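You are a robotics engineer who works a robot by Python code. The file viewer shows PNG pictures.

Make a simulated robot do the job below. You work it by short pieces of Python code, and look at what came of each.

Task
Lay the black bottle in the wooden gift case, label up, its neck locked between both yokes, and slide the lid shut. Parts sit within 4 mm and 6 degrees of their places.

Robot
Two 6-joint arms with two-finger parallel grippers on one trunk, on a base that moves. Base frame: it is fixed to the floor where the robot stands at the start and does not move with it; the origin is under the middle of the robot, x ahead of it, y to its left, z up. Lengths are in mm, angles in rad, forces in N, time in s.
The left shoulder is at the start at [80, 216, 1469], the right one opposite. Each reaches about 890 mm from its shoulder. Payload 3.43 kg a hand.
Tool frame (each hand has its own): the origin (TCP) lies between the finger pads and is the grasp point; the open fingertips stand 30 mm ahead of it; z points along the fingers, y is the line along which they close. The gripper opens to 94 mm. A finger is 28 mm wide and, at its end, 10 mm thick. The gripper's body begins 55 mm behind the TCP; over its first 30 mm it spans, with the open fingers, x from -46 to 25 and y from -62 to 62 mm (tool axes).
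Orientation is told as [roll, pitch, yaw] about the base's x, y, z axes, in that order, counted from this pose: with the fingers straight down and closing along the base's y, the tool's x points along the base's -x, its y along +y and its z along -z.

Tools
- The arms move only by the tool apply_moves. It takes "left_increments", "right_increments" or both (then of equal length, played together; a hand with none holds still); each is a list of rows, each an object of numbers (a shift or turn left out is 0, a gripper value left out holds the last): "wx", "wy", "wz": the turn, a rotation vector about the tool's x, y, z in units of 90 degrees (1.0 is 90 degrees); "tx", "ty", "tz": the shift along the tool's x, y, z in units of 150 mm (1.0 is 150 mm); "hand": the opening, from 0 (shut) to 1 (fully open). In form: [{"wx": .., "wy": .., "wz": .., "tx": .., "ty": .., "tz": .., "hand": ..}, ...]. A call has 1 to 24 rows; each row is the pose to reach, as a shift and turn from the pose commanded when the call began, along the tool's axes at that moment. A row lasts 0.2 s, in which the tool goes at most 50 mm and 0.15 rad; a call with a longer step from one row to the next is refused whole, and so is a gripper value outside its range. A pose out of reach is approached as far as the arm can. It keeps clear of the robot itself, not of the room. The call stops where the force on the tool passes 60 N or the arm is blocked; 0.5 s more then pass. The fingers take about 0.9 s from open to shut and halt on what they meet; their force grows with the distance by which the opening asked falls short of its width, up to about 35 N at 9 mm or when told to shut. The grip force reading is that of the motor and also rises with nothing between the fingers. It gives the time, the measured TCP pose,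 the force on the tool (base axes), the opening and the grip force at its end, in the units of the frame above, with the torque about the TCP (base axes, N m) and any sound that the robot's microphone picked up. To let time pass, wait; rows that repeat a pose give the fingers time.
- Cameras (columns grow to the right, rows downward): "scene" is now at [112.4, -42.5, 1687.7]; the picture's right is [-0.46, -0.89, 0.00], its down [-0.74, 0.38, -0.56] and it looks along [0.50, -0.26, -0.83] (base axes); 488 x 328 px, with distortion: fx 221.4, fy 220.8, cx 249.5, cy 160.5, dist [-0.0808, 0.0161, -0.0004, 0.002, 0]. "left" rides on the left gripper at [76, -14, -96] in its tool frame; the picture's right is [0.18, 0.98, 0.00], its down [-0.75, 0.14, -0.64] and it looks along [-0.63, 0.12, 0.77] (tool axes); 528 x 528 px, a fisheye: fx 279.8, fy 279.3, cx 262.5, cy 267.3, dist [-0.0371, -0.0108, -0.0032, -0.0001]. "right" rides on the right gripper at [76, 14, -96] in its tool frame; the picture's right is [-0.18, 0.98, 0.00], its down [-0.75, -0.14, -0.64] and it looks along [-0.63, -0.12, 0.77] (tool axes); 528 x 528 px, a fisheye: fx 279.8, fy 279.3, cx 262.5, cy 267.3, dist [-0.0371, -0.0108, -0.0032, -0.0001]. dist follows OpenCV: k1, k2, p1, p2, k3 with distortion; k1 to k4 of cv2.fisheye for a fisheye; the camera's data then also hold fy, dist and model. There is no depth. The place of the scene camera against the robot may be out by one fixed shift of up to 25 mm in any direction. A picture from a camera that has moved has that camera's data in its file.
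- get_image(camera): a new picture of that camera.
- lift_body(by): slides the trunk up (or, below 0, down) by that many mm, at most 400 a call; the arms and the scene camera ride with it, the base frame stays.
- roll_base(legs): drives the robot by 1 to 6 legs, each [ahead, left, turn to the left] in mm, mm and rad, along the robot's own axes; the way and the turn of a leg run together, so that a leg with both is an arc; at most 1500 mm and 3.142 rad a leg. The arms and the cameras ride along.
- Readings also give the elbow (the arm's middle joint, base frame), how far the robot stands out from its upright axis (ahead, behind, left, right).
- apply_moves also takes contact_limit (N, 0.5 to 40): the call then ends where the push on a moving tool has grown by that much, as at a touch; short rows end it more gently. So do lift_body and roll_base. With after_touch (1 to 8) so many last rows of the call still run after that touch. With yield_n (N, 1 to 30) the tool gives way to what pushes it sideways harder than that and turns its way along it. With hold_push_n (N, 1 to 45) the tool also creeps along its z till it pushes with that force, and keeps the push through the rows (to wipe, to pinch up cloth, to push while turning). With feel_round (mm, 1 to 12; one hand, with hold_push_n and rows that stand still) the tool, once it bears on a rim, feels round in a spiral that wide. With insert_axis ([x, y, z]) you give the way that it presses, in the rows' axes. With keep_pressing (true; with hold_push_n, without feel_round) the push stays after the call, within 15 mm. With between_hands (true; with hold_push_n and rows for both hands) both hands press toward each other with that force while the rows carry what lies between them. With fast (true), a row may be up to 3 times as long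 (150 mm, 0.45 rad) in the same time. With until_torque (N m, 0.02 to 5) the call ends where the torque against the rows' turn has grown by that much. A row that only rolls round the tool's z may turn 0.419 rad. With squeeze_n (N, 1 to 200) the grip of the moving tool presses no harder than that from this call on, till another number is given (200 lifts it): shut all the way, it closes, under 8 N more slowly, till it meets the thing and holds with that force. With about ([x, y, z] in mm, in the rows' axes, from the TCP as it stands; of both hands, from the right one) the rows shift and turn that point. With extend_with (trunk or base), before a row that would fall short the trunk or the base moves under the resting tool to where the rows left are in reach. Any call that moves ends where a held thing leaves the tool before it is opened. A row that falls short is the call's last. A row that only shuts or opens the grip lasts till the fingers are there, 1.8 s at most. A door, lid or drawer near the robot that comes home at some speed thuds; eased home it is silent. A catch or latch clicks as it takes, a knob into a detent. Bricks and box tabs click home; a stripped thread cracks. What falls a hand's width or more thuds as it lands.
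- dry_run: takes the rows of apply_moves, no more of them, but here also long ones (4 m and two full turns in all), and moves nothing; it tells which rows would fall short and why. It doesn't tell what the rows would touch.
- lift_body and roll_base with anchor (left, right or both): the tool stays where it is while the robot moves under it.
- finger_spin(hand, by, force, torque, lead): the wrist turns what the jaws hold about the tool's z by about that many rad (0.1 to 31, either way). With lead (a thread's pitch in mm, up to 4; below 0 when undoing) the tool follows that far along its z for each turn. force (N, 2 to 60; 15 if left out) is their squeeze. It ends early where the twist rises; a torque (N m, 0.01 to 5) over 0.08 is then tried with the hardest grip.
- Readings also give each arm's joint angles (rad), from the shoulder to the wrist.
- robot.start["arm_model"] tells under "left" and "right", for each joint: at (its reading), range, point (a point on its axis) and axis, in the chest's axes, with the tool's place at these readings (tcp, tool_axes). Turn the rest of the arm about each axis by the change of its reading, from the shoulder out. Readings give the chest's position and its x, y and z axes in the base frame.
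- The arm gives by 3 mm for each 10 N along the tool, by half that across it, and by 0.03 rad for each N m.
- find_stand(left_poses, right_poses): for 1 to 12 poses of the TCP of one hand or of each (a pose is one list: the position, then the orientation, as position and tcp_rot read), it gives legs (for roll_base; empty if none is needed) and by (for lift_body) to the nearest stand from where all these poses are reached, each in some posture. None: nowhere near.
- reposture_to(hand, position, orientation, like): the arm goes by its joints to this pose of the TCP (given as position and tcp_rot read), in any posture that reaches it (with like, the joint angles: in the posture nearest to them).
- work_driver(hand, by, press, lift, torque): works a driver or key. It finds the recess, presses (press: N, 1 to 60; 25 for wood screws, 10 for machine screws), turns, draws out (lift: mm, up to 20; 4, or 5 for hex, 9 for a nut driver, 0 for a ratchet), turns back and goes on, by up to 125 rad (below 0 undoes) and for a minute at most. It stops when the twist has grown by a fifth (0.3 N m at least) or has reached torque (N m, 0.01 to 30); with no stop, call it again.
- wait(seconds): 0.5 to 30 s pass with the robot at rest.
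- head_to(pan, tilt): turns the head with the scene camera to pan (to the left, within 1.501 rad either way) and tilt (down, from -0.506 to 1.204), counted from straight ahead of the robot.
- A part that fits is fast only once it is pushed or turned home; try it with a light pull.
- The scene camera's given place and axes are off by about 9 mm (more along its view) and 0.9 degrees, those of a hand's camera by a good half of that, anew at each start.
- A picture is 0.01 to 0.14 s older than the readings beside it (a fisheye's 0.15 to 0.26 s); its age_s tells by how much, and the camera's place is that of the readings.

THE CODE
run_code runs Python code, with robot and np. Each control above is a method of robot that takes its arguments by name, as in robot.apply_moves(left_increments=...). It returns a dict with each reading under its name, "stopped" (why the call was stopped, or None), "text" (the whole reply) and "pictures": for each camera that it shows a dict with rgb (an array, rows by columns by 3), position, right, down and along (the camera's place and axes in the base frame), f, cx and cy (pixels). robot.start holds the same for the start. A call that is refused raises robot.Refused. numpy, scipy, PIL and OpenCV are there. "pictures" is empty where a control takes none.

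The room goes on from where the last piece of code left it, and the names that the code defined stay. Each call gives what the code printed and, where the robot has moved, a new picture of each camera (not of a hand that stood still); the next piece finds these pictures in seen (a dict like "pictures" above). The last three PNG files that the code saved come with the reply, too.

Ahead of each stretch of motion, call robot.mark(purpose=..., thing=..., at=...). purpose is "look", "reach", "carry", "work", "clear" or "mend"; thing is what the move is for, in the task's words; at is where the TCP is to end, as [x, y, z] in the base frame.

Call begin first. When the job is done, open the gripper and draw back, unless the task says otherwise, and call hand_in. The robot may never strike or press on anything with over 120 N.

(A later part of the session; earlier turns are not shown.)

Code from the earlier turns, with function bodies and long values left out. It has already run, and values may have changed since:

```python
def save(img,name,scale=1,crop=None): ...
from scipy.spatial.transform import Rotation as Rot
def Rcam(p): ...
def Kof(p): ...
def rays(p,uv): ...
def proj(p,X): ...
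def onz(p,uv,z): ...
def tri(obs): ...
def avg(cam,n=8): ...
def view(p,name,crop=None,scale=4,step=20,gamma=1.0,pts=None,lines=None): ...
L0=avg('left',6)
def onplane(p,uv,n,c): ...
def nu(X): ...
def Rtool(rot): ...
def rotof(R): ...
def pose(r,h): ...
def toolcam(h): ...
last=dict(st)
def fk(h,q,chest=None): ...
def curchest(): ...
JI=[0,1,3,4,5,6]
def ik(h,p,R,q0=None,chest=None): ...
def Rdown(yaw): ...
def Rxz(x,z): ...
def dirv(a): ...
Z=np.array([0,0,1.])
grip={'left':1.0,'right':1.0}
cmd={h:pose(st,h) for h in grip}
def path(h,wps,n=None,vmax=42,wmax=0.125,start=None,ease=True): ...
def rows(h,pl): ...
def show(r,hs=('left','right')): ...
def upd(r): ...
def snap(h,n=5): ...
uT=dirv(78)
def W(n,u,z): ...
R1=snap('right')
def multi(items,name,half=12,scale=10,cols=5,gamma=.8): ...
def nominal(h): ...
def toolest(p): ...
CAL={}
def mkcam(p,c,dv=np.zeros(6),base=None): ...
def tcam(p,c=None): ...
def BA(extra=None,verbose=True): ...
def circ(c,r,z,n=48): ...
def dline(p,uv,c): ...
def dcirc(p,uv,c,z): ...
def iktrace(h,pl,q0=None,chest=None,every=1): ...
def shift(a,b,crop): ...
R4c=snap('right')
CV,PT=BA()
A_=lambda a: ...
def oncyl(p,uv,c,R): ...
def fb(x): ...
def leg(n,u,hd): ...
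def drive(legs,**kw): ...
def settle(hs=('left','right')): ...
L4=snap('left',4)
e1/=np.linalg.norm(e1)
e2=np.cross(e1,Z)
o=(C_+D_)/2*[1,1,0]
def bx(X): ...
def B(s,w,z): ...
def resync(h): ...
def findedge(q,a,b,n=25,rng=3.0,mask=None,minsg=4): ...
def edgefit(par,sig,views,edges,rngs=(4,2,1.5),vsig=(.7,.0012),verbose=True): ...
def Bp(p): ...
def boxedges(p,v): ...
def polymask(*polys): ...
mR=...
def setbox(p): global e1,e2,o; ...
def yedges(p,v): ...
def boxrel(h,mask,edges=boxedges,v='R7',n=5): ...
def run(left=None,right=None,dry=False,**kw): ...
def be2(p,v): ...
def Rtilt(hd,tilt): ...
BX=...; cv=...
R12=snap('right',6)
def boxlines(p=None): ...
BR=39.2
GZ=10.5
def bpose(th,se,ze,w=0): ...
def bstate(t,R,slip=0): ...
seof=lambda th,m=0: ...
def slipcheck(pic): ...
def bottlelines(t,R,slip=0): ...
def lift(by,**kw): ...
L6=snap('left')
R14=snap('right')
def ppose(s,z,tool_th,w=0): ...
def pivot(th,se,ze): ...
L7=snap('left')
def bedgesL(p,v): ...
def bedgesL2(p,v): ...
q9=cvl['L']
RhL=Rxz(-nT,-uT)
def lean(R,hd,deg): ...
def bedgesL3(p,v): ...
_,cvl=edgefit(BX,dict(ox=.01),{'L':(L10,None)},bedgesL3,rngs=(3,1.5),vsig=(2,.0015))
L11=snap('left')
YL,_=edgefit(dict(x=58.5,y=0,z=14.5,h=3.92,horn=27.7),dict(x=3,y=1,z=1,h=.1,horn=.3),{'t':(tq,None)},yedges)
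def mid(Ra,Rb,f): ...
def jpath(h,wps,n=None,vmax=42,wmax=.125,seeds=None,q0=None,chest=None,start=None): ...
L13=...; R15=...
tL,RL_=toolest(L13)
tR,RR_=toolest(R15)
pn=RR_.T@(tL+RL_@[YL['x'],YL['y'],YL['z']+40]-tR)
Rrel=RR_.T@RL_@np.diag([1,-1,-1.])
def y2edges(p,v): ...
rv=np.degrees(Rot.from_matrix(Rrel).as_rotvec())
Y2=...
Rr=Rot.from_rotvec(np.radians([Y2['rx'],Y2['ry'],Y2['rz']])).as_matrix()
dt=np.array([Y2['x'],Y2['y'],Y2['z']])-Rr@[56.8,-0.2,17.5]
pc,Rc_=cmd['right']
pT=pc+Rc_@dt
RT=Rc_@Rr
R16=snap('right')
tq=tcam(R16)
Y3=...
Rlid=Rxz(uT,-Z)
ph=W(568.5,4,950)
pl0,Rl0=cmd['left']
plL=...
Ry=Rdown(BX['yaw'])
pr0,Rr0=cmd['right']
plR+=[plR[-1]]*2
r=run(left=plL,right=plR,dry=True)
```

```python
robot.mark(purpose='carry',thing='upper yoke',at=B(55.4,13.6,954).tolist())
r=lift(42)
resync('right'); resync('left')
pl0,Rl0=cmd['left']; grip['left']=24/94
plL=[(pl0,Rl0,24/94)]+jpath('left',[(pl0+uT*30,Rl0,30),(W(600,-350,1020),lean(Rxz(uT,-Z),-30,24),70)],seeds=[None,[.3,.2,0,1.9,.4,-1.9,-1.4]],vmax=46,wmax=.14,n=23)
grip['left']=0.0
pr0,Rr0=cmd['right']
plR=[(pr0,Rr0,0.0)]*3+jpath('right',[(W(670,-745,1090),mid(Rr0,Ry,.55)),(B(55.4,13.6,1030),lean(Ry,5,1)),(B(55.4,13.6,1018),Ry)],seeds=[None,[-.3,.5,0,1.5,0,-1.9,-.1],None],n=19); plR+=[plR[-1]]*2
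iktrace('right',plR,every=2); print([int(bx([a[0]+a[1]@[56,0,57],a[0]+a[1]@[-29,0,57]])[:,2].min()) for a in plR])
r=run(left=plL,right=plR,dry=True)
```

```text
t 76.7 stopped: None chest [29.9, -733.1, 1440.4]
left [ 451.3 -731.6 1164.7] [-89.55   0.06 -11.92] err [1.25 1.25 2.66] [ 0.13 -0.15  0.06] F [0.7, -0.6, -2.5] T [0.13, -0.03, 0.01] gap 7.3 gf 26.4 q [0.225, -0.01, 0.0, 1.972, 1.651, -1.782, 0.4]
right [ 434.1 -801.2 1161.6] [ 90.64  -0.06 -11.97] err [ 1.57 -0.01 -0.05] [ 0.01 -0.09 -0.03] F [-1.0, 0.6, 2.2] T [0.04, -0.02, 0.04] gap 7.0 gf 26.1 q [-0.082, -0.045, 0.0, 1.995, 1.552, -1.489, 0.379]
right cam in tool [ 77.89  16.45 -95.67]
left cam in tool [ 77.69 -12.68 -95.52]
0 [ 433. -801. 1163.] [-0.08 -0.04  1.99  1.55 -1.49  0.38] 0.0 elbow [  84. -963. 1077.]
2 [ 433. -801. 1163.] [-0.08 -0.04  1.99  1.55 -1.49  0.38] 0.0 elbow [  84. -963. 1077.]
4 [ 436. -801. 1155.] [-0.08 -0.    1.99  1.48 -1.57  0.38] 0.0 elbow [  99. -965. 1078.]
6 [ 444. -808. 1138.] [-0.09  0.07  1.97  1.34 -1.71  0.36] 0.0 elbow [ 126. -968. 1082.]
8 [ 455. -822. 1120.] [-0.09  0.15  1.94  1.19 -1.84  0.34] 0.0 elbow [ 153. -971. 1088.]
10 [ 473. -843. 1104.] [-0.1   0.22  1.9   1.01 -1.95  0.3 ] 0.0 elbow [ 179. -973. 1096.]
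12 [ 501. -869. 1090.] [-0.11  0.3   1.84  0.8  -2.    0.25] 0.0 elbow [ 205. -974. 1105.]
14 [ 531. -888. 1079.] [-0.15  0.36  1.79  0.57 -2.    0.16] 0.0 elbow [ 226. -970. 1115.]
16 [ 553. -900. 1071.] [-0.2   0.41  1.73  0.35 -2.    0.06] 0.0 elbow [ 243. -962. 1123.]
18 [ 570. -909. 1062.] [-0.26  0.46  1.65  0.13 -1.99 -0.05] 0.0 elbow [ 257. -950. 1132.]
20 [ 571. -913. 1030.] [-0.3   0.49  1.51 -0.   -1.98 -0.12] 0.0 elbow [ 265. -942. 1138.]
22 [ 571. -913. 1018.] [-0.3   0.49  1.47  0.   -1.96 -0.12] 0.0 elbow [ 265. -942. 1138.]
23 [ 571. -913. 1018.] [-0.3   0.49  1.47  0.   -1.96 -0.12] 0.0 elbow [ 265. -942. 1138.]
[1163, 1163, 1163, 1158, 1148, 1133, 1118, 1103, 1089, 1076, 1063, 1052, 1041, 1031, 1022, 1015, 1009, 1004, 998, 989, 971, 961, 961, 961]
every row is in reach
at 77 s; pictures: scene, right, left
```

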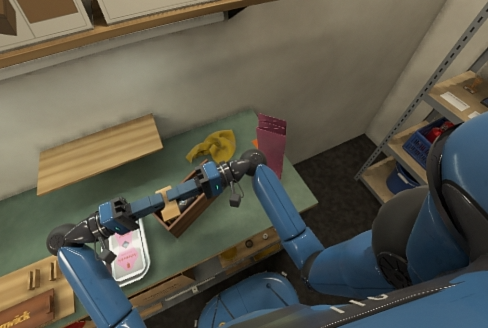

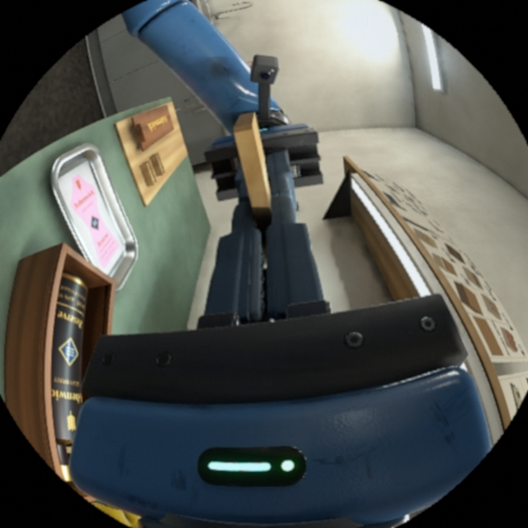

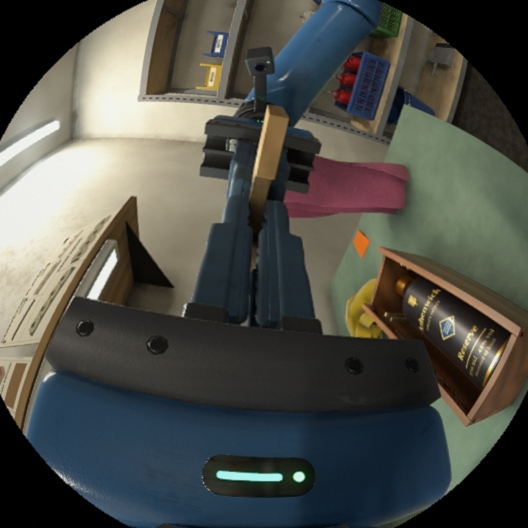

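```python
r=run(left=plL,right=plR)
R17,q=boxrel('right',mR,n=8); t,R=q['toolc']
tq=tcam(R17); tq['fixed']=True
view(q,'r2.png',(205,85,285,145),12,10,gamma=.8)
view(q,'r1.png',(130,60,528,290),3,20,gamma=.6,lines=boxlines())
```

```text
t 82.3 stopped: None chest [29.6, -732.9, 1440.4]
left [ 513.7 -469.7 1017.7] [  23.2    -7.91 -103.48] err [-0.42 -2.6  -2.3 ] [-0.73 -0.09  0.02] F [0.0, 0.3, -0.7] T [0.0, 0.0, 0.02] gap 69.9 gf 0.0 q [0.579, -0.058, 0.0, 2.152, 0.346, -1.81, -2.019]
right [ 571.3 -914.9 1016.8] [-0.06  0.29 12.09] err [-0.12 -1.92 -1.2 ] [-0.12  0.27 -0.18] F [-0.5, 0.4, 0.2] T [0.0, 0.01, 0.0] gap 7.0 gf 26.2 q [-0.298, 0.485, 0.0, 1.471, -0.002, -1.96, -0.122]
left joints allow a turn about the tool's z of : [0.873, -4.887]
right joints allow a turn about the tool's z of : [3.142, -2.793]
right cam in tool [ 77.75  14.92 -96.93]
tool in box [  55.08   11.7  1017.42] [-0.07  0.3  11.99] read [  53.96   12.18 1017.26] cmd [  55.4   13.6 1018. ]
at 82 s; pictures: scene, right, left, r2.png, r1.png
```

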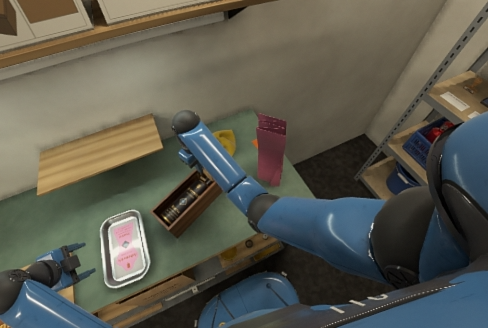

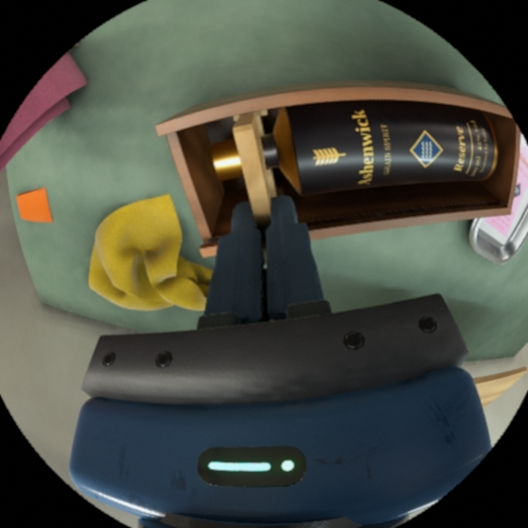

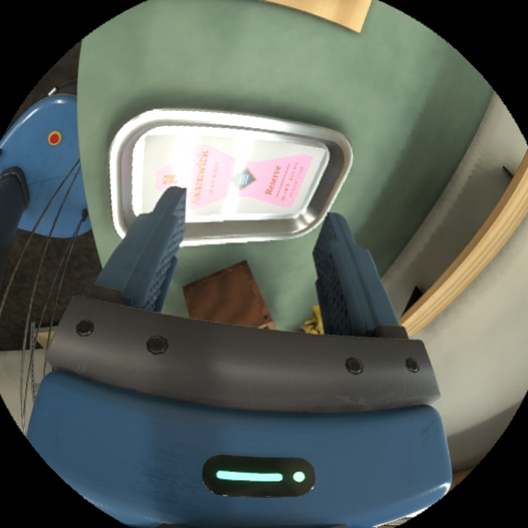

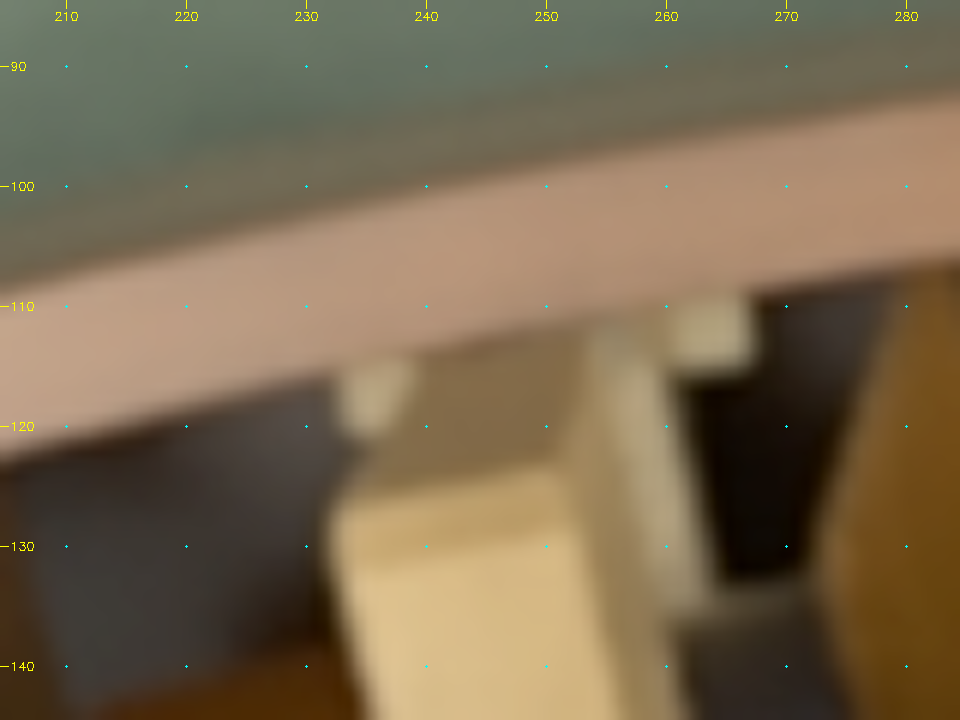

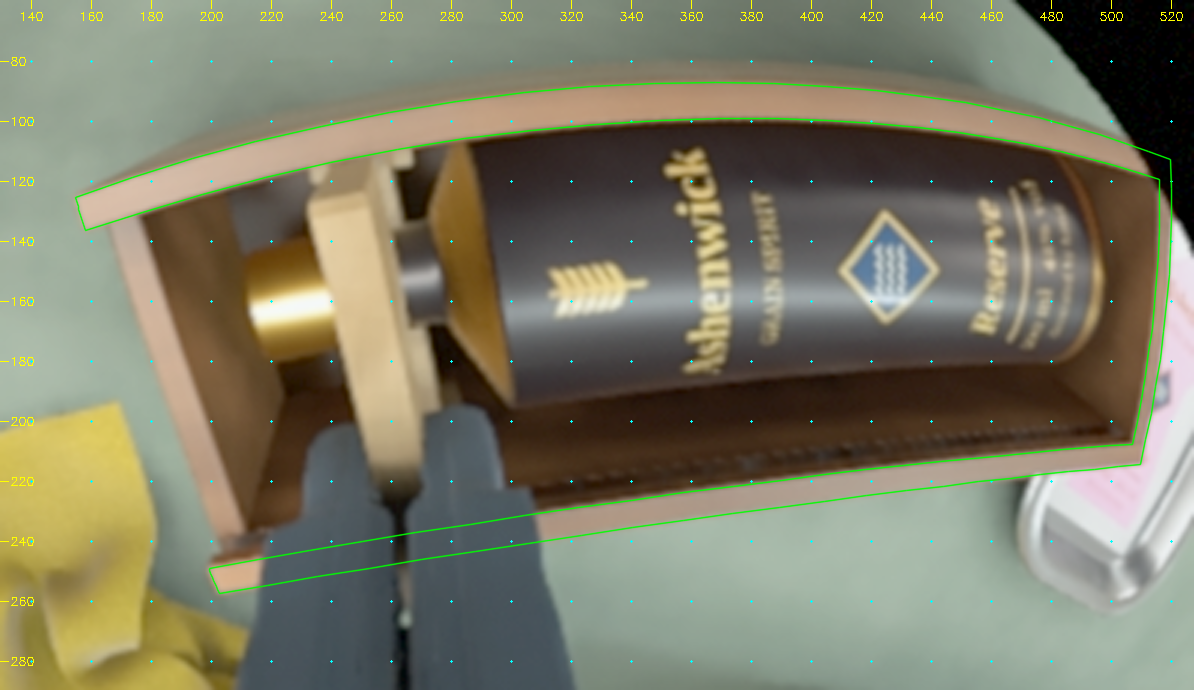

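```python
def bottlecheck(q):
    # far silhouette -> axis w
    c=bx(q['position'])[0]
    for s0,s1 in ((85,120),(130,180),(190,245)):
        dw=0-c[1]; dz=897.2-c[2]; D=np.hypot(dw,dz); a=np.arctan2(dw,-dz)+np.arcsin(BR/D); Lt=np.sqrt(D*D-BR*BR)
        w,z=c[1]+Lt*np.sin(a),c[2]-Lt*np.cos(a)
        f=findedge(q,B(s0,w,z),B(s1,w,z),12,4,minsg=1)
        if f:
            d=rays(q,[x[1] for x in f]); an=np.arctan2(d@e2,-d[:,2]); print('axis w',(s0+s1)/2,np.median(c[1]+(c[2]-897.2)*np.tan(an)-BR/np.cos(an)).round(2),len(f))
bottlecheck(q)
print('label',bx(onz(q,[(313.5,156.7),(345,154.2),(408.5,149.8),(443,149.4)],936.4)))
print('cap top',bx(onz(q,[(212.5,165)],912.7)),'shoulder',bx(onz(q,[(297,158)],936.4)),'base',bx(onz(q,[(497.5,153)],935)),'neck/cone',bx(onz(q,[(276.5,153)],911)))
tq16=tcam(R16); tq16['fixed']=True
print('R16 bottom corners',onz(tq16,[(239.7,114),(254.5,111.3)],56.5))
print('R17 chamfer',onz(tq,[(233,126.3),(250.5,123)],18.5),onz(tq,[(233,131.7),(252,129)],16.5),'R16',onz(tq16,[(234,126.8),(251.5,123.7)],18.5))
Y4,_=edgefit(dict(x=53.3,y=-.2,z=16.5,rx=0,ry=0,rz=0,vis=35),dict(x=1,y=1,z=.3,rz=.3),{'t':(tq,None)},y2edges,rngs=(1.5,1.))
```

```text
axis w 102.5 -0.27 12
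axis w 155.0 -0.28 10
axis w 217.5 -0.41 12
label [[ 90.06  -3.52 936.4 ]
 [111.82  -2.74 936.4 ]
 [161.02  -3.05 936.4 ]
 [193.35  -3.29 936.4 ]]
cap top [[ 17.42  -3.68 912.7 ]] shoulder [[ 79.02  -4.21 936.4 ]] base [[263.75  -2.87 935.  ]] neck/cone [[ 66.26  -2.51 911.  ]]
R16 bottom corners [[55.31 -4.01 56.5 ]
 [55.18  4.01 56.5 ]]
R17 chamfer [[55.37 -4.05 18.5 ]
 [55.25  3.21 18.5 ]] [[53.4  -4.3  16.5 ]
 [52.9   3.41 16.5 ]] R16 [[55.06 -3.7  18.5 ]
 [54.86  3.54 18.5 ]]
t.end:4/0.0/0.1 t.l:17/-0.2/0.3 t.r:16/0.2/0.2
{'x': (53.0, 0.14), 'y': (-0.34, 0.08), 'z': (16.28, 0.41), 'rz': (-0.06, 0.19)}
dv [[0.0, 0.0, 0.0]]
at 82 s; pictures: none, as the robot has not moved
```

```python
qL10=cvl['L']; qR17=q
for n,a,b in (('stem',(274.7,86.5),(345,154.2)),('tip',(265.3,118.5),(313.5,156.7)),('diamond',(298.3,20),(408.5,149.8))):
    X,e=tri([(qL10,a),(qR17,b)]); print(n,bx(X),e)
print('L9',bx(onz(q9,[(305.3,48),(289.3,124)],937)))
tq4=tcam(L4); d=rays(tq4,[(308,58.5),(288,141)]); w=tq4['position'][1:]-[0,GZ]; a=(d[:,1:]**2).sum(1); b=d[:,1:]@w; print('L4 in tool',tq4['position']+d*((-b-np.sqrt(b*b-a*(w@w-BR**2)))/a)[:,None])
def sil(q,s0,s1,r,side,rng=3):
    c=bx(q['position'])[0]; dw=0-c[1]; dz=897.2-c[2]; D=np.hypot(dw,dz); a=np.arctan2(dw,-dz)+side*np.arcsin(r/D); Lt=np.sqrt(D*D-r*r)
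    w,z=c[1]+Lt*np.sin(a),c[2]-Lt*np.cos(a); f=findedge(q,B(s0,w,z),B(s1,w,z),10,rng,minsg=1)
    d=rays(q,[x[1] for x in f]); an=np.arctan2(d@e2,-d[:,2]); return np.median(c[1]+(c[2]-897.2)*np.tan(an)-side*r/np.cos(an)).round(2),len(f)
for nm,qq in (('L10',qL10),('L9',q9),('R17',qR17)):
    print(nm,'body',[sil(qq,82,110,BR,sd) for sd in ((-1,1) if nm!='R17' else (1,))],'cap',[sil(qq,23,37,15.5,sd) for sd in(-1,1)])
print('text ends',bx(onz(qL10,[(257,36),(320,53)],930)),bx(onz(qL10,[(235.5,55),(324,78)],918)))
view(qL10,'l1.png',(200,0,360,210),5,10,gamma=.6,lines=[[B(80,0,936.4),B(170,0,936.4)],[B(18,0,912.7),B(66,0,912.7)]])
```

```text
stem [[111.47  -3.48 938.21]] [array([0.2, 0.2]), array([ 0.1, -0.2])]
tip [[ 89.78  -3.4  936.92]] [array([-0.3, -0.4]), array([-0.3,  0.4])]
diamond [[161.43  -2.91 935.76]] [array([0.1, 0.1]), array([ 0.1, -0.1])]
L9 [[111.91  -0.85 937.  ]
 [ 89.45  -0.34 937.  ]]
L4 in tool [[ 80.76  -0.06 -28.7 ]
 [ 59.12   0.03 -28.7 ]]
L10 body [(np.float64(-1.21), 10), (np.float64(-0.45), 10)] cap [(np.float64(-2.05), 10), (np.float64(-0.75), 10)]
numpy/_core/fromnumeric.py:3860: RuntimeWarning: Mean of empty slice.
  return _methods._mean(a, axis=axis, dtype=dtype,
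numpy/_core/_methods.py:144: RuntimeWarning: invalid value encountered in scalar divide
  ret = ret.dtype.type(ret / rcount)
L9 body [(np.float64(nan), 0), (np.float64(0.98), 10)] cap [(np.float64(1.08), 10), (np.float64(0.48), 7)]
R17 body [(np.float64(-0.18), 10)] cap [(np.float64(-1.85), 10), (np.float64(-0.79), 10)]
text ends [[143.18 -22.75 930.  ]
 [143.78  17.13 930.  ]] [[127.45 -32.35 918.  ]
 [128.17  27.87 918.  ]]
at 82 s; pictures: l1.png
```

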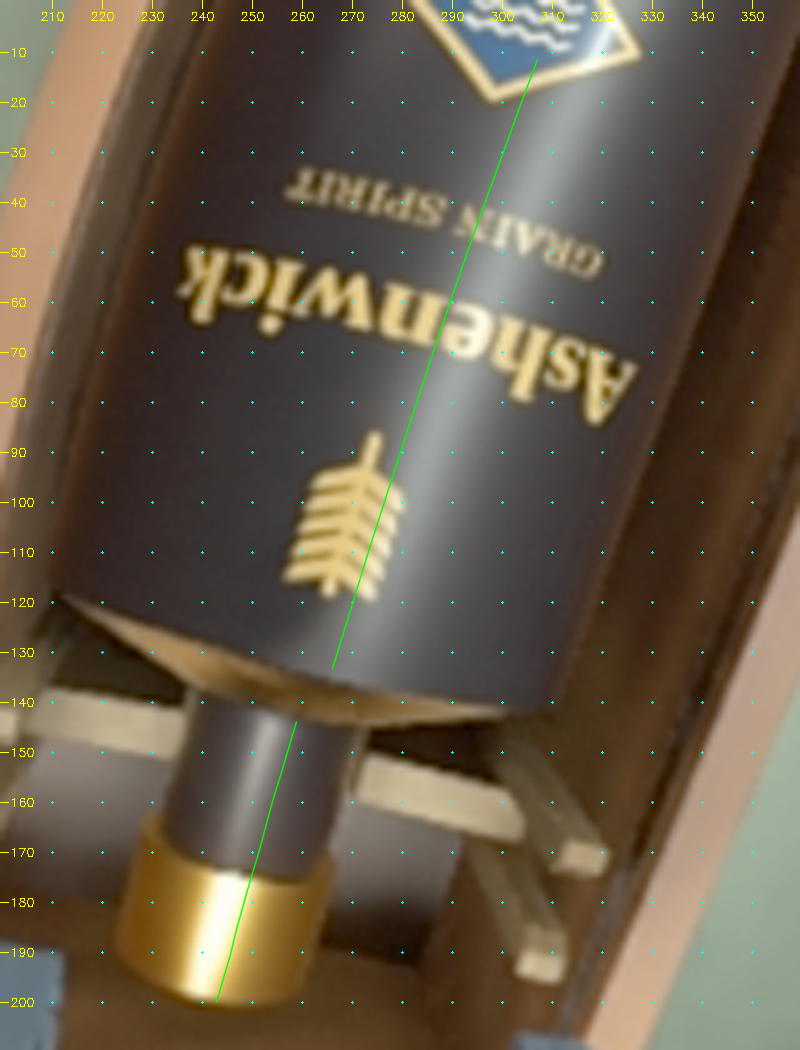

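```python
YU=dict(x=55.25,y=-0.25,z=16.4)
def ybot(q):
    t,R=q['toolc']; Y=bx([t+R@[x,YU['y'],YU['z']+40] for x in (YU['x'],YU['x']-84.5)]); print(Y); return Y.mean(0)
yb=ybot(qR17)
Ry2=Rot.from_rotvec(np.radians([0.07,-0.25,0.25])).as_matrix()@cmd['right'][1]
p1=cmd['right'][0]+e1*(55.3-yb[0])+e2*(-0.25-yb[1]-0.25)-Z*3.5
r=run(right=path('right',[(p1,Ry2)],n=2)+[(p1,Ry2,0.0)]*2)
R18,q=boxrel('right',mR); yb=ybot(q)
view(q,'r2.png',(205,85,285,145),12,10,gamma=.8)
```

```text
[[ 55.03 -43.85 961.31]
 [ 54.62  40.65 960.87]]
t 83.4 stopped: None chest [29.4, -733.1, 1440.4]
right [ 572.  -912.2 1013.1] [-0.11 -0.34 12.55] err [-0.39  0.08 -1.4 ] [-0.11 -0.11  0.03] F [0.1, 0.4, 1.6] T [0.0, 0.04, 0.03] gap 7.0 gf 25.6 q [-0.3, 0.478, 0.0, 1.47, -0.002, -1.943, -0.126]
left_mean force : [-0.09, -0.38, 0.05]
right_mean force : [0.05, 0.14, 0.02]
right joints allow a turn about the tool's z of : [3.142, -2.793]
right cam in tool [ 79.05  13.94 -97.  ]
tool in box [  55.56   12.96 1014.15] [-0.17 -0.24 12.47] read [  55.95   12.69 1013.51] cmd [  55.87   14.7  1014.5 ]
[[ 54.95 -42.05 957.52]
 [ 55.25  42.45 957.88]]
at 83 s; pictures: scene, right, r2.png
```

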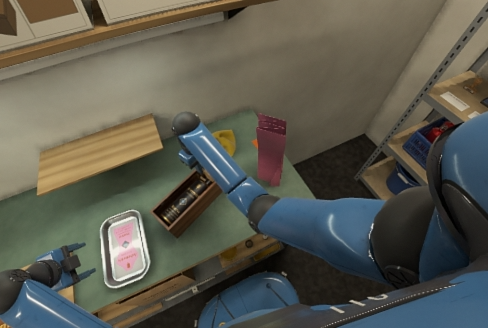

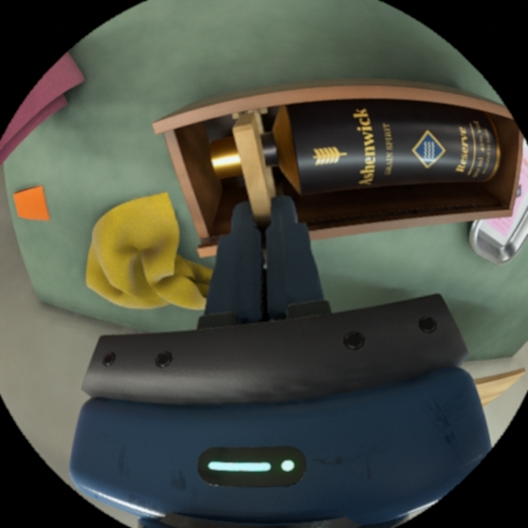

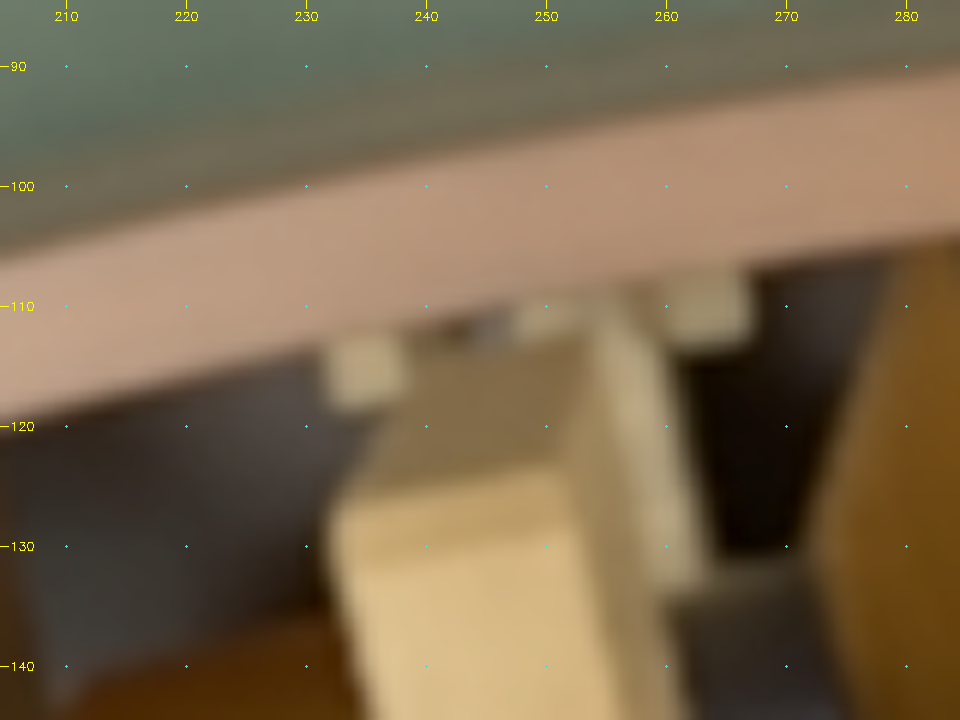

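```python
p2=cmd['right'][0]-e2*0.3-e1*0.2
pl=[(p2-Z*d,Ry2,0.0) for d in [1,3,6,10,14,18,21,24,27,31,36,41,46,50,54,57,59,61,63,64.5]]
r=run(right=pl,contact_limit=6)
R19,q=boxrel('right',mR); yb=ybot(q)
view(q,'r2.png',(0,0,528,400),2,40,gamma=.7,lines=boxlines())
```

```text
t 88.2 stopped: stopped in row 20 (right hand): the force on the tool changed by as much as was asked; the commanded pose now lies on the row's line, as far along as the tool got chest [29.4, -733.0, 1440.4]
right [ 571.2 -912.9  952.9] [-0.06 -0.17 12.38] err [-0.94 -0.36  0.  ] [-0.09  0.07 -0.14] F [0.7, -1.2, 2.0] T [-0.02, 0.05, -0.03] gap 7.0 gf 25.2 q [-0.298, 0.45, 0.0, 1.321, -0.002, -1.77, -0.126]
right joints allow a turn about the tool's z of : [3.142, -2.793]
stopped in row 20 (right hand) : the force on the tool changed by as much as was asked; the commanded pose now lies on the row's line, as far along as the tool got
right cam in tool [ 76.    13.37 -95.94]
tool in box [ 55.57  12.78 952.49] [-0.19 -0.05 12.29] read [ 55.17  13.32 952.82] cmd [ 55.67  14.4  952.9 ]
[[ 55.11 -42.42 896.05]
 [ 55.15  42.08 896.12]]
at 88 s; pictures: scene, right, r2.png
```

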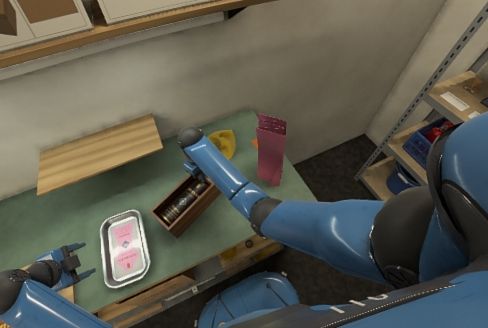

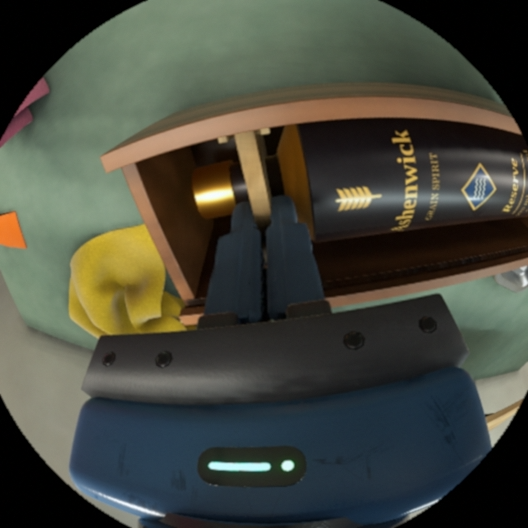

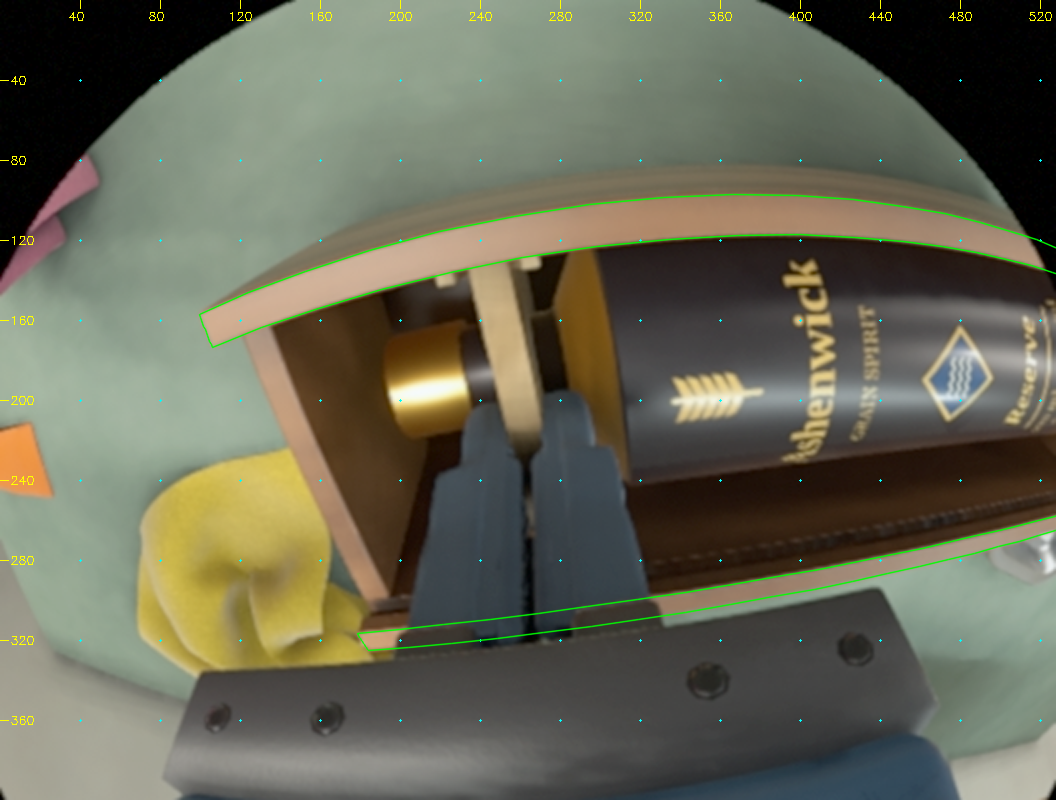

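```python
cams={'L7':mkcam(L7,CAL['left']),'L6':mkcam(L6,CAL['left']),'R12':mkcam(R12,CAL['right']),'R14':mkcam(R14,CAL['right']),'R6':cv['R6']}
bag0=np.array([[564.65,-1171.6,1106.6],[480.5,-1226.1,1102.5],[430.9,-1178.1,1099.2],[515.1,-1121.3,1109.7]])
corr=[[B(-275,-46,945),B(0,-46,945)],[B(-275,46,945),B(-275,-46,945)]]
view(cams['L6'],'l1.png',(100,20,260,220),4,20,gamma=.7,pts=bag0,lines=corr)
view(cams['R6'],'r1.png',(0,0,220,260),4,20,gamma=.7,pts=bag0,lines=corr)
view(cams['R12'],'r2.png',(0,10,160,340),3,20,gamma=.7,pts=bag0,lines=corr)
```

```text
at 88 s; pictures: l1.png, r1.png, r2.png
```

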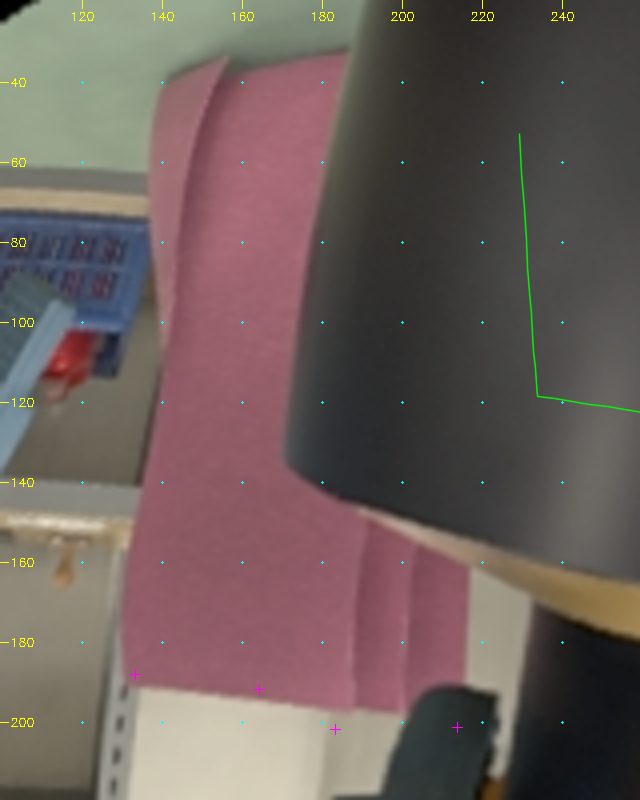

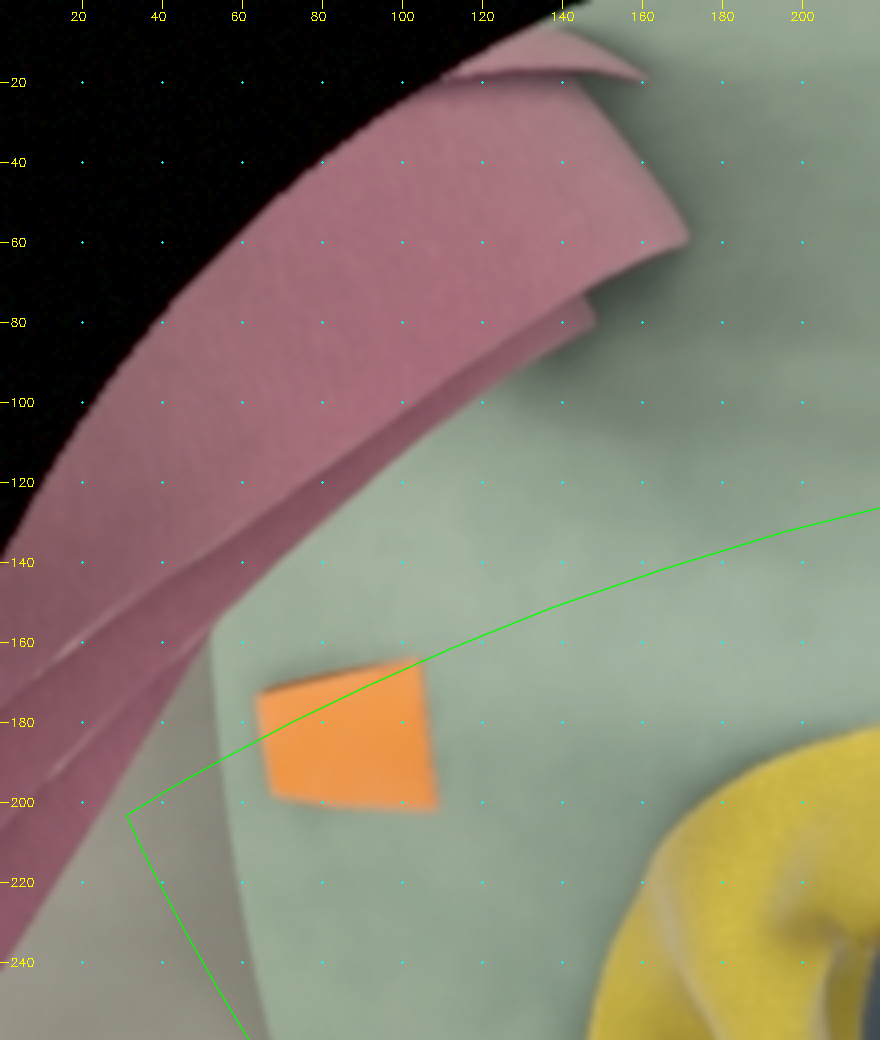

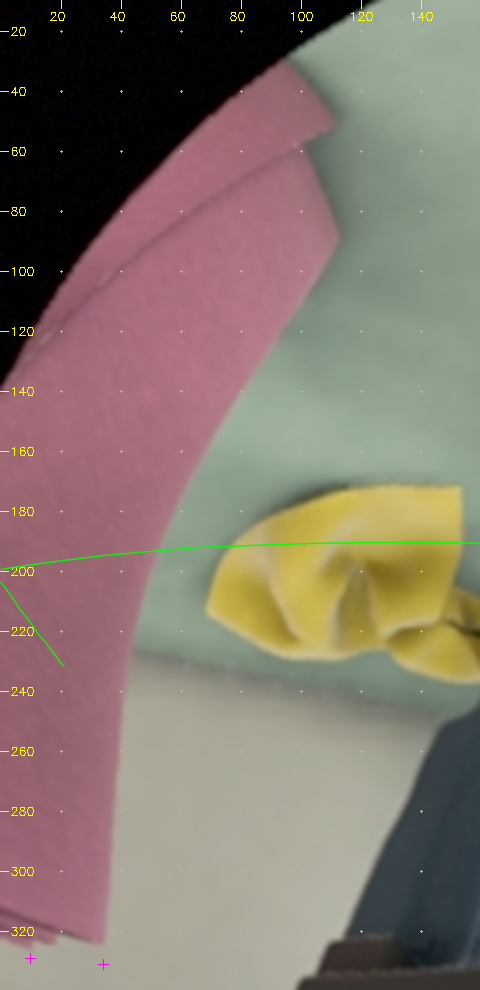

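```python
print('base',bx(onz(cams['R6'],[(172,59),(148.5,80),(162,18)],850)))
for s_ in (-180,-196): print(s_,bx(onplane(cams['R6'],[(120,98),(90,122),(54,155),(30,195),(3,238)],e1,o@e1+s_)).round(0).tolist())
print('front edge',bx(onplane(cams['R6'],[(145,73),(100,103),(60,131),(5,171)],e1,o@e1-140)).round(0).tolist())
print('front edge R12',bx(onplane(cams['R12'],[(112,89),(85,132),(60,175),(43,226),(34,323)],e2,o@e2-105)).round(0).tolist())
print('cloth height',[bx(tri([(cams['R6'],a),(cams['R12'],b)])[0]).round(0).tolist() for a,b in (((146,270),(68.5,213)),)])
# candidate stand for the lid
for u0 in (-870,-900):
    ch=(W(185,u0,1440.4),Rot.from_euler('z',-12,degrees=True).as_matrix()); print('---',u0)
    def tiltpose(s,w,z,al):
        a=np.radians(al); zt=-np.sin(a)*e1-np.cos(a)*Z; return B(s,w,z)-zt*30,Rxz(e1,zt)
    for nm,(p,R) in {'start':(B(-100,0,970),Rxz(e1,-Z)),'hi':(B(-100,0,1015),Rxz(e1,-Z)),'in':(B(-17,0,970),Rxz(e1,-Z)),'push0':tiltpose(-205,15,950,45),'push1':tiltpose(-5,15,950,45),'push1v':tiltpose(-15,0,945,10)}.items():
        qq,e=ik('left',p,R,[-.5,.6,0,1,0,-1.6,-.6],ch); pts=fk('left',qq,ch)[2]; print(nm,qq[JI],round(e,1),'elbow',bx(pts[3])[0].round(0),'wrist',bx(pts[5])[0].round(0))
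    for nm,(p,R) in {'obs':(B(-20,-175,1030),Rtilt(12,55)),'obs2':(B(60,-200,1030),Rtilt(0,55))}.items():
        qq,e=ik('right',p,R,[-.5,0,0,2,0,-1.6,0],ch); pts=fk('right',qq,ch)[2]; print(nm,qq[JI],round(e,1),'elbow',bx(pts[3])[0].round(0),'wrist',bx(pts[5])[0].round(0),nu(p))
```

```text
base [[-103.97 -123.66  850.  ]
 [-135.   -109.45  850.  ]
 [-103.6  -181.75  850.  ]]
-180 [[-180.0, -104.0, 838.0], [-180.0, -89.0, 913.0], [-180.0, -78.0, 978.0], [-180.0, -63.0, 1018.0], [-180.0, -54.0, 1056.0]]
-196 [[-196.0, -107.0, 807.0], [-196.0, -91.0, 890.0], [-196.0, -78.0, 961.0], [-196.0, -62.0, 1005.0], [-196.0, -52.0, 1047.0]]
front edge [[-140.0, -121.0, 842.0], [-140.0, -98.0, 951.0], [-140.0, -90.0, 1007.0], [-140.0, -87.0, 1060.0]]
front edge R12 [[-116.0, -105.0, 819.0], [-122.0, -105.0, 907.0], [-131.0, -105.0, 968.0], [-132.0, -105.0, 1024.0], [-125.0, -105.0, 1106.0]]
cloth height [[[-226.0, 126.0, 865.0]]]
--- -870
start [-0.46  0.78  0.81  0.   -1.58 -0.68] 0.0 elbow [ 146. -201. 1208.] wrist [-100.   -0. 1175.]
hi [-0.46  0.77  0.96  0.   -1.73 -0.68] 0.0 elbow [ 148. -202. 1206.] wrist [-100.   -0. 1220.]
in [-0.36  0.54  1.23  0.   -1.77 -0.78] 0.0 elbow [ 209. -225. 1149.] wrist [ -17.   -0. 1175.]
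push0 [-0.37  0.65  0.86  0.63 -0.99 -0.99] 0.0 elbow [ 186. -205. 1174.] wrist [ -39.   15. 1116.]
push1 [-0.05  0.24  1.5   0.7  -1.37 -1.1 ] 0.0 elbow [ 307. -269. 1098.] wrist [ 161.   15. 1116.]
push1v [-0.31  0.45  1.38  0.13 -1.71 -0.82] 0.0 elbow [ 237. -236. 1130.] wrist [  26.   -0. 1176.]
obs [-0.47 -0.38  2.25 -0.05 -0.91  0.06] 0.0 elbow [ -34. -657. 1091.] wrist [ -19. -343. 1148.] [[ 607.81 -920.48 1030.  ]]
obs2 [-1.   -0.34  2.22 -0.68 -1.19  0.82] 0.0 elbow [ -76. -627. 1086.] wrist [  96. -364. 1148.] [[ 552.14 -857.82 1030.  ]]
--- -900
start [-0.42  0.72  0.91  0.   -1.63 -0.73] 0.0 elbow [ 138. -213. 1192.] wrist [-100.   -0. 1175.]
hi [-0.42  0.72  1.05  0.   -1.77 -0.73] 0.0 elbow [ 137. -212. 1193.] wrist [-100.   -0. 1220.]
in [-0.31  0.51  1.28 -0.   -1.79 -0.84] 0.0 elbow [ 196. -236. 1142.] wrist [ -17.   -0. 1175.]
push0 [-0.32  0.6   0.93  0.64 -1.04 -1.01] 0.0 elbow [ 176. -217. 1163.] wrist [ -39.   15. 1116.]
push1 [ 0.02  0.24  1.5   0.72 -1.42 -1.16] 0.0 elbow [ 288. -278. 1098.] wrist [ 161.   15. 1116.]
push1v [-0.25  0.43  1.42  0.14 -1.73 -0.87] 0.0 elbow [ 222. -247. 1126.] wrist [  26.   -0. 1176.]
obs [-0.59 -0.34  2.22 -0.17 -0.93  0.2 ] 0.0 elbow [ -71. -653. 1087.] wrist [ -19. -343. 1148.] [[ 607.81 -920.48 1030.  ]]
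obs2 [-1.07 -0.26  2.16 -0.71 -1.24  0.86] 0.0 elbow [ -92. -615. 1081.] wrist [  96. -364. 1148.] [[ 552.14 -857.82 1030.  ]]
at 88 s; pictures: none, as the robot has not moved
```

```python
resync('right'); p0,Rr0=cmd['right']; DR=175
pobs=B(-5,-180,1030)+uT*DR; Robs=Rtilt(12,55)
grip['right']=12.5/94
plR=[(p0,Rr0,12.5/94)]+path('right',[(p0+Z*20,Rr0,13),(p0+Z*52,Rr0,16),(W(670,-755,1030),Rtilt(12,25),30),(pobs,Robs,40)],vmax=30,wmax=.12)
iktrace('right',plR,every=3); r=run(right=plR,dry=True)
if 'every row is in reach' in r['text']:
    robot.mark(purpose='clear',thing='upper yoke',at=pobs.tolist())
    r=run(right=plR)
    R20=snap('right'); S2=snap('scene')
    view(mkcam(R20,CAL['right']),'r2.png',(0,0,528,300),2,40,gamma=.7,lines=boxlines())
    view(S2,'s1.png',(130,140,260,260),7,20,gamma=.7)
```

```text
right cam in tool [ 76.    13.37 -95.94]
0 [ 571. -913.  953.] [-0.3   0.45  1.32 -0.   -1.77 -0.12] 0.0 elbow [ 254. -943. 1131.]
3 [ 570. -913. 1008.] [-0.3   0.46  1.48  0.   -1.91 -0.12] 0.0 elbow [ 256. -943. 1132.]
6 [ 509. -883. 1029.] [-0.37  0.14  1.98  0.02 -1.74 -0.04] 0.0 elbow [ 148. -946. 1087.]
9 [ 460. -858. 1030.] [-0.48 -0.17  2.2  -0.04 -1.31  0.06] 0.0 elbow [  37. -968. 1077.]
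12 [ 431. -842. 1030.] [-0.6  -0.36  2.23 -0.18 -0.93  0.21] 0.0 elbow [ -24. -996. 1089.]
every row is in reach
t 91.4 stopped: None chest [29.6, -732.5, 1441.1]
right [ 430.7 -842.6 1031. ] [  0.17 -55.18  12.03] err [-0.77 -0.64  1.  ] [ 0.13 -0.15  0.17] F [0.0, -0.7, -0.3] T [0.02, 0.0, 0.01] gap 38.9 gf 0.2 q [-0.588, -0.37, 0.0, 2.238, -0.173, -0.92, 0.202]
right joints allow a turn about the tool's z of : [2.793, -3.142]
right cam in tool [ 76.9   13.39 -96.14]
at 91 s; pictures: scene, right, r2.png, s1.png
```

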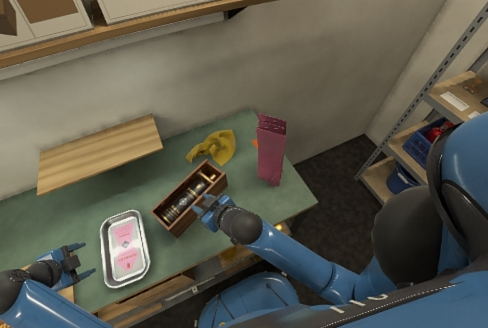

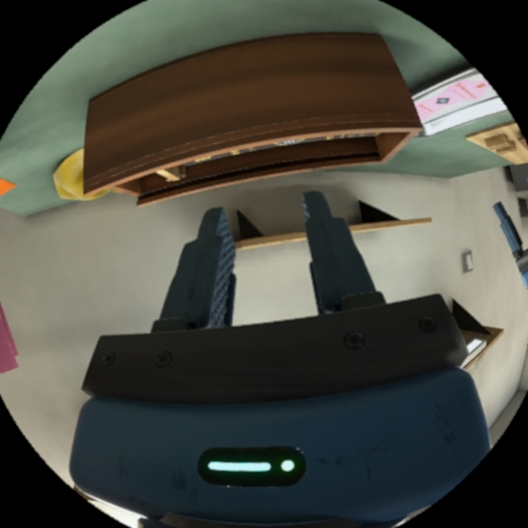

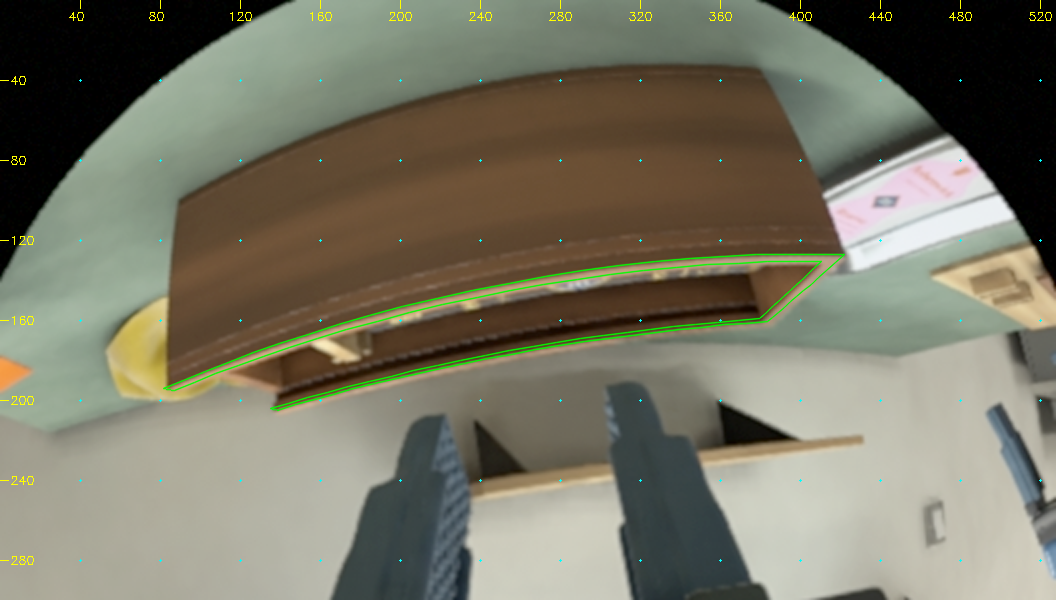

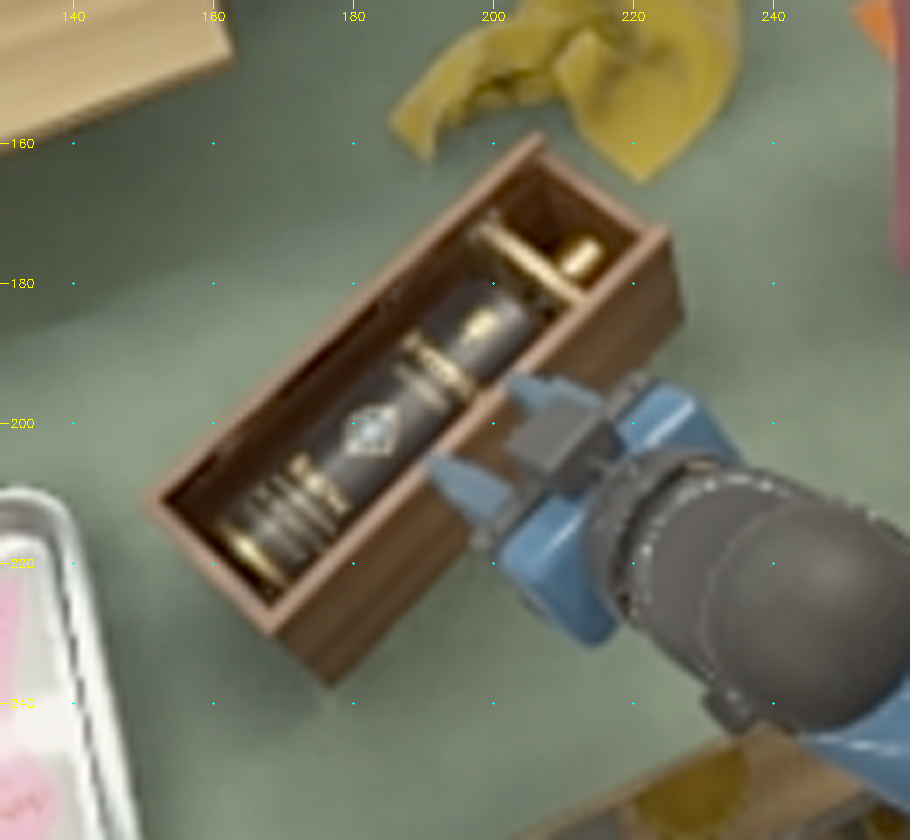

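```python
resync('left')
ph=W(569,4,945)
plL=jpath('left',[(W(580,-60,965),lean(Rlid,20,3),94),(ph,Rlid,94)],seeds=[[1,.6,0,1,0,-1.7,-2.5],None],vmax=42); plL+=[plL[-1]]*2
iktrace('left',plL,every=3); r=run(left=plL,dry=True)
if 'every row is in reach' in r['text']:
    robot.mark(purpose='reach',thing='lid',at=W(569,4,900).tolist())
    r=run(left=plL)
    L14=snap('left',10); L14['gap']=last['left_finger_gap']
    def Lp(p):
        a=dirv(p['yaw']+90); b=dirv(p['yaw']); c=W(p['n'],p['u'],0); return lambda d,w,z=0:c-a*d+b*w+Z*(p['z']+z)
    def lidedges(p,v):
        f=Lp(p); h,L=p['h'],p['L']
        E={'far':(f(8,h),f(L-4,h)),'near':(f(8,-h),f(L-4,-h)),'lead':(f(0,-h+7),f(0,h-7)),'t1':(f(L,-h+3),f(L,-28)),'t2':(f(L,h-3),f(L,28))}
        if v in('R1','R4','L0','L11'): E.pop('near')
        return E
    mLo=polymask([(0,285),(55,272),(110,205),(145,178),(168,180),(168,235),(140,305),(330,325),(326,255),(342,210),(368,212),(410,260),(440,335),(528,335),(528,528),(0,528)])
    LD=dict(n=569.4,u=92.3,yaw=-12.3,z=880,h=45.7,L=267)
    LD,cvd=edgefit(LD,dict(n=3,u=3,yaw=1,z=2,h=2,L=4),{'L0':(L0,mLo),'R1':(R1,None),'R4':(R4c,mR),'L11':(L11,None),'L14':(L14,mLo)},lidedges)
    view(cvd['L14'],'l1.png',(80,0,460,330),3,20,gamma=.7,lines=[list(e) for e in lidedges(LD,'L14').values()])
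```

```text
left cam in tool [ 75.57 -15.33 -94.65]
0 [ 518. -458. 1014.] [ 0.6  -0.04  2.12  0.33 -1.81 -2.04] 0.0 elbow [ 174. -529. 1078.]
3 [ 546. -353.  993.] [ 0.73  0.14  1.87  0.19 -1.8  -2.23] 0.0 elbow [ 229. -494. 1088.]
6 [ 556. -235.  974.] [ 0.88  0.37  1.5   0.06 -1.76 -2.43] 0.0 elbow [ 283. -435. 1117.]
9 [ 557. -127.  951.] [ 1.    0.68  0.92  0.   -1.6  -2.58] 0.0 elbow [ 332. -355. 1182.]
12 [ 557. -114.  945.] [ 1.02  0.73  0.81 -0.   -1.54 -2.59] 0.0 elbow [ 339. -343. 1196.]
every row is in reach
t 94.2 stopped: None chest [29.7, -732.4, 1441.1]
left [ 561.1 -113.8  945.4] [   0.      0.   -102.04] err [3.7  0.59 0.4 ] [ 0.    0.   -0.04] F [-0.2, 0.2, -0.4] T [0.02, 0.01, 0.03] gap 91.9 gf 0.0 q [1.012, 0.74, 0.0, 0.798, 0.002, -1.538, -2.587]
left_mean force : [0.38, 0.29, -0.06]
right_mean force : [-0.07, -0.16, -0.13]
left joints allow a turn about the tool's z of : [0.349, -5.585]
left cam in tool [ 75.1 -15.1 -95.9]
L0.far:40/-0.0/0.4 L0.lead:13/0.1/0.6 L0.t2:4/0.2/0.6 R1.far:40/-0.0/0.3 R1.lead:3/0.0/0.1 R1.t1:4/0.2/0.1 R1.t2:4/0.2/0.1 R4.far:31/0.0/0.1 R4.lead:15/0.0/0.1 R4.t1:4/0.0/0.1 R4.t2:4/0.0/0.1 L11.far:39/-0.0/0.4 L11.lead:11/0.0/0.1 L11.t2:5/0.0/0.1 L14.far:31/-0.0/0.4 L14.near:32/0.0/0.2 L14.lead:34/0.1/0.7
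{'n': (570.07, 0.55), 'u': (93.79, 0.86), 'yaw': (-12.61, 0.07), 'z': (877.75, 1.0), 'h': (46.38, 0.36), 'L': (269.21, 0.98)}
dv [[0.89, 0.52, -7.8], [0.19, 0.06, 0.02], [-0.14, -0.11, -0.01], [-0.19, 0.08, 0.68], [-2.02, -0.83, -0.18]]
at 94 s; pictures: scene, left, l1.png
```

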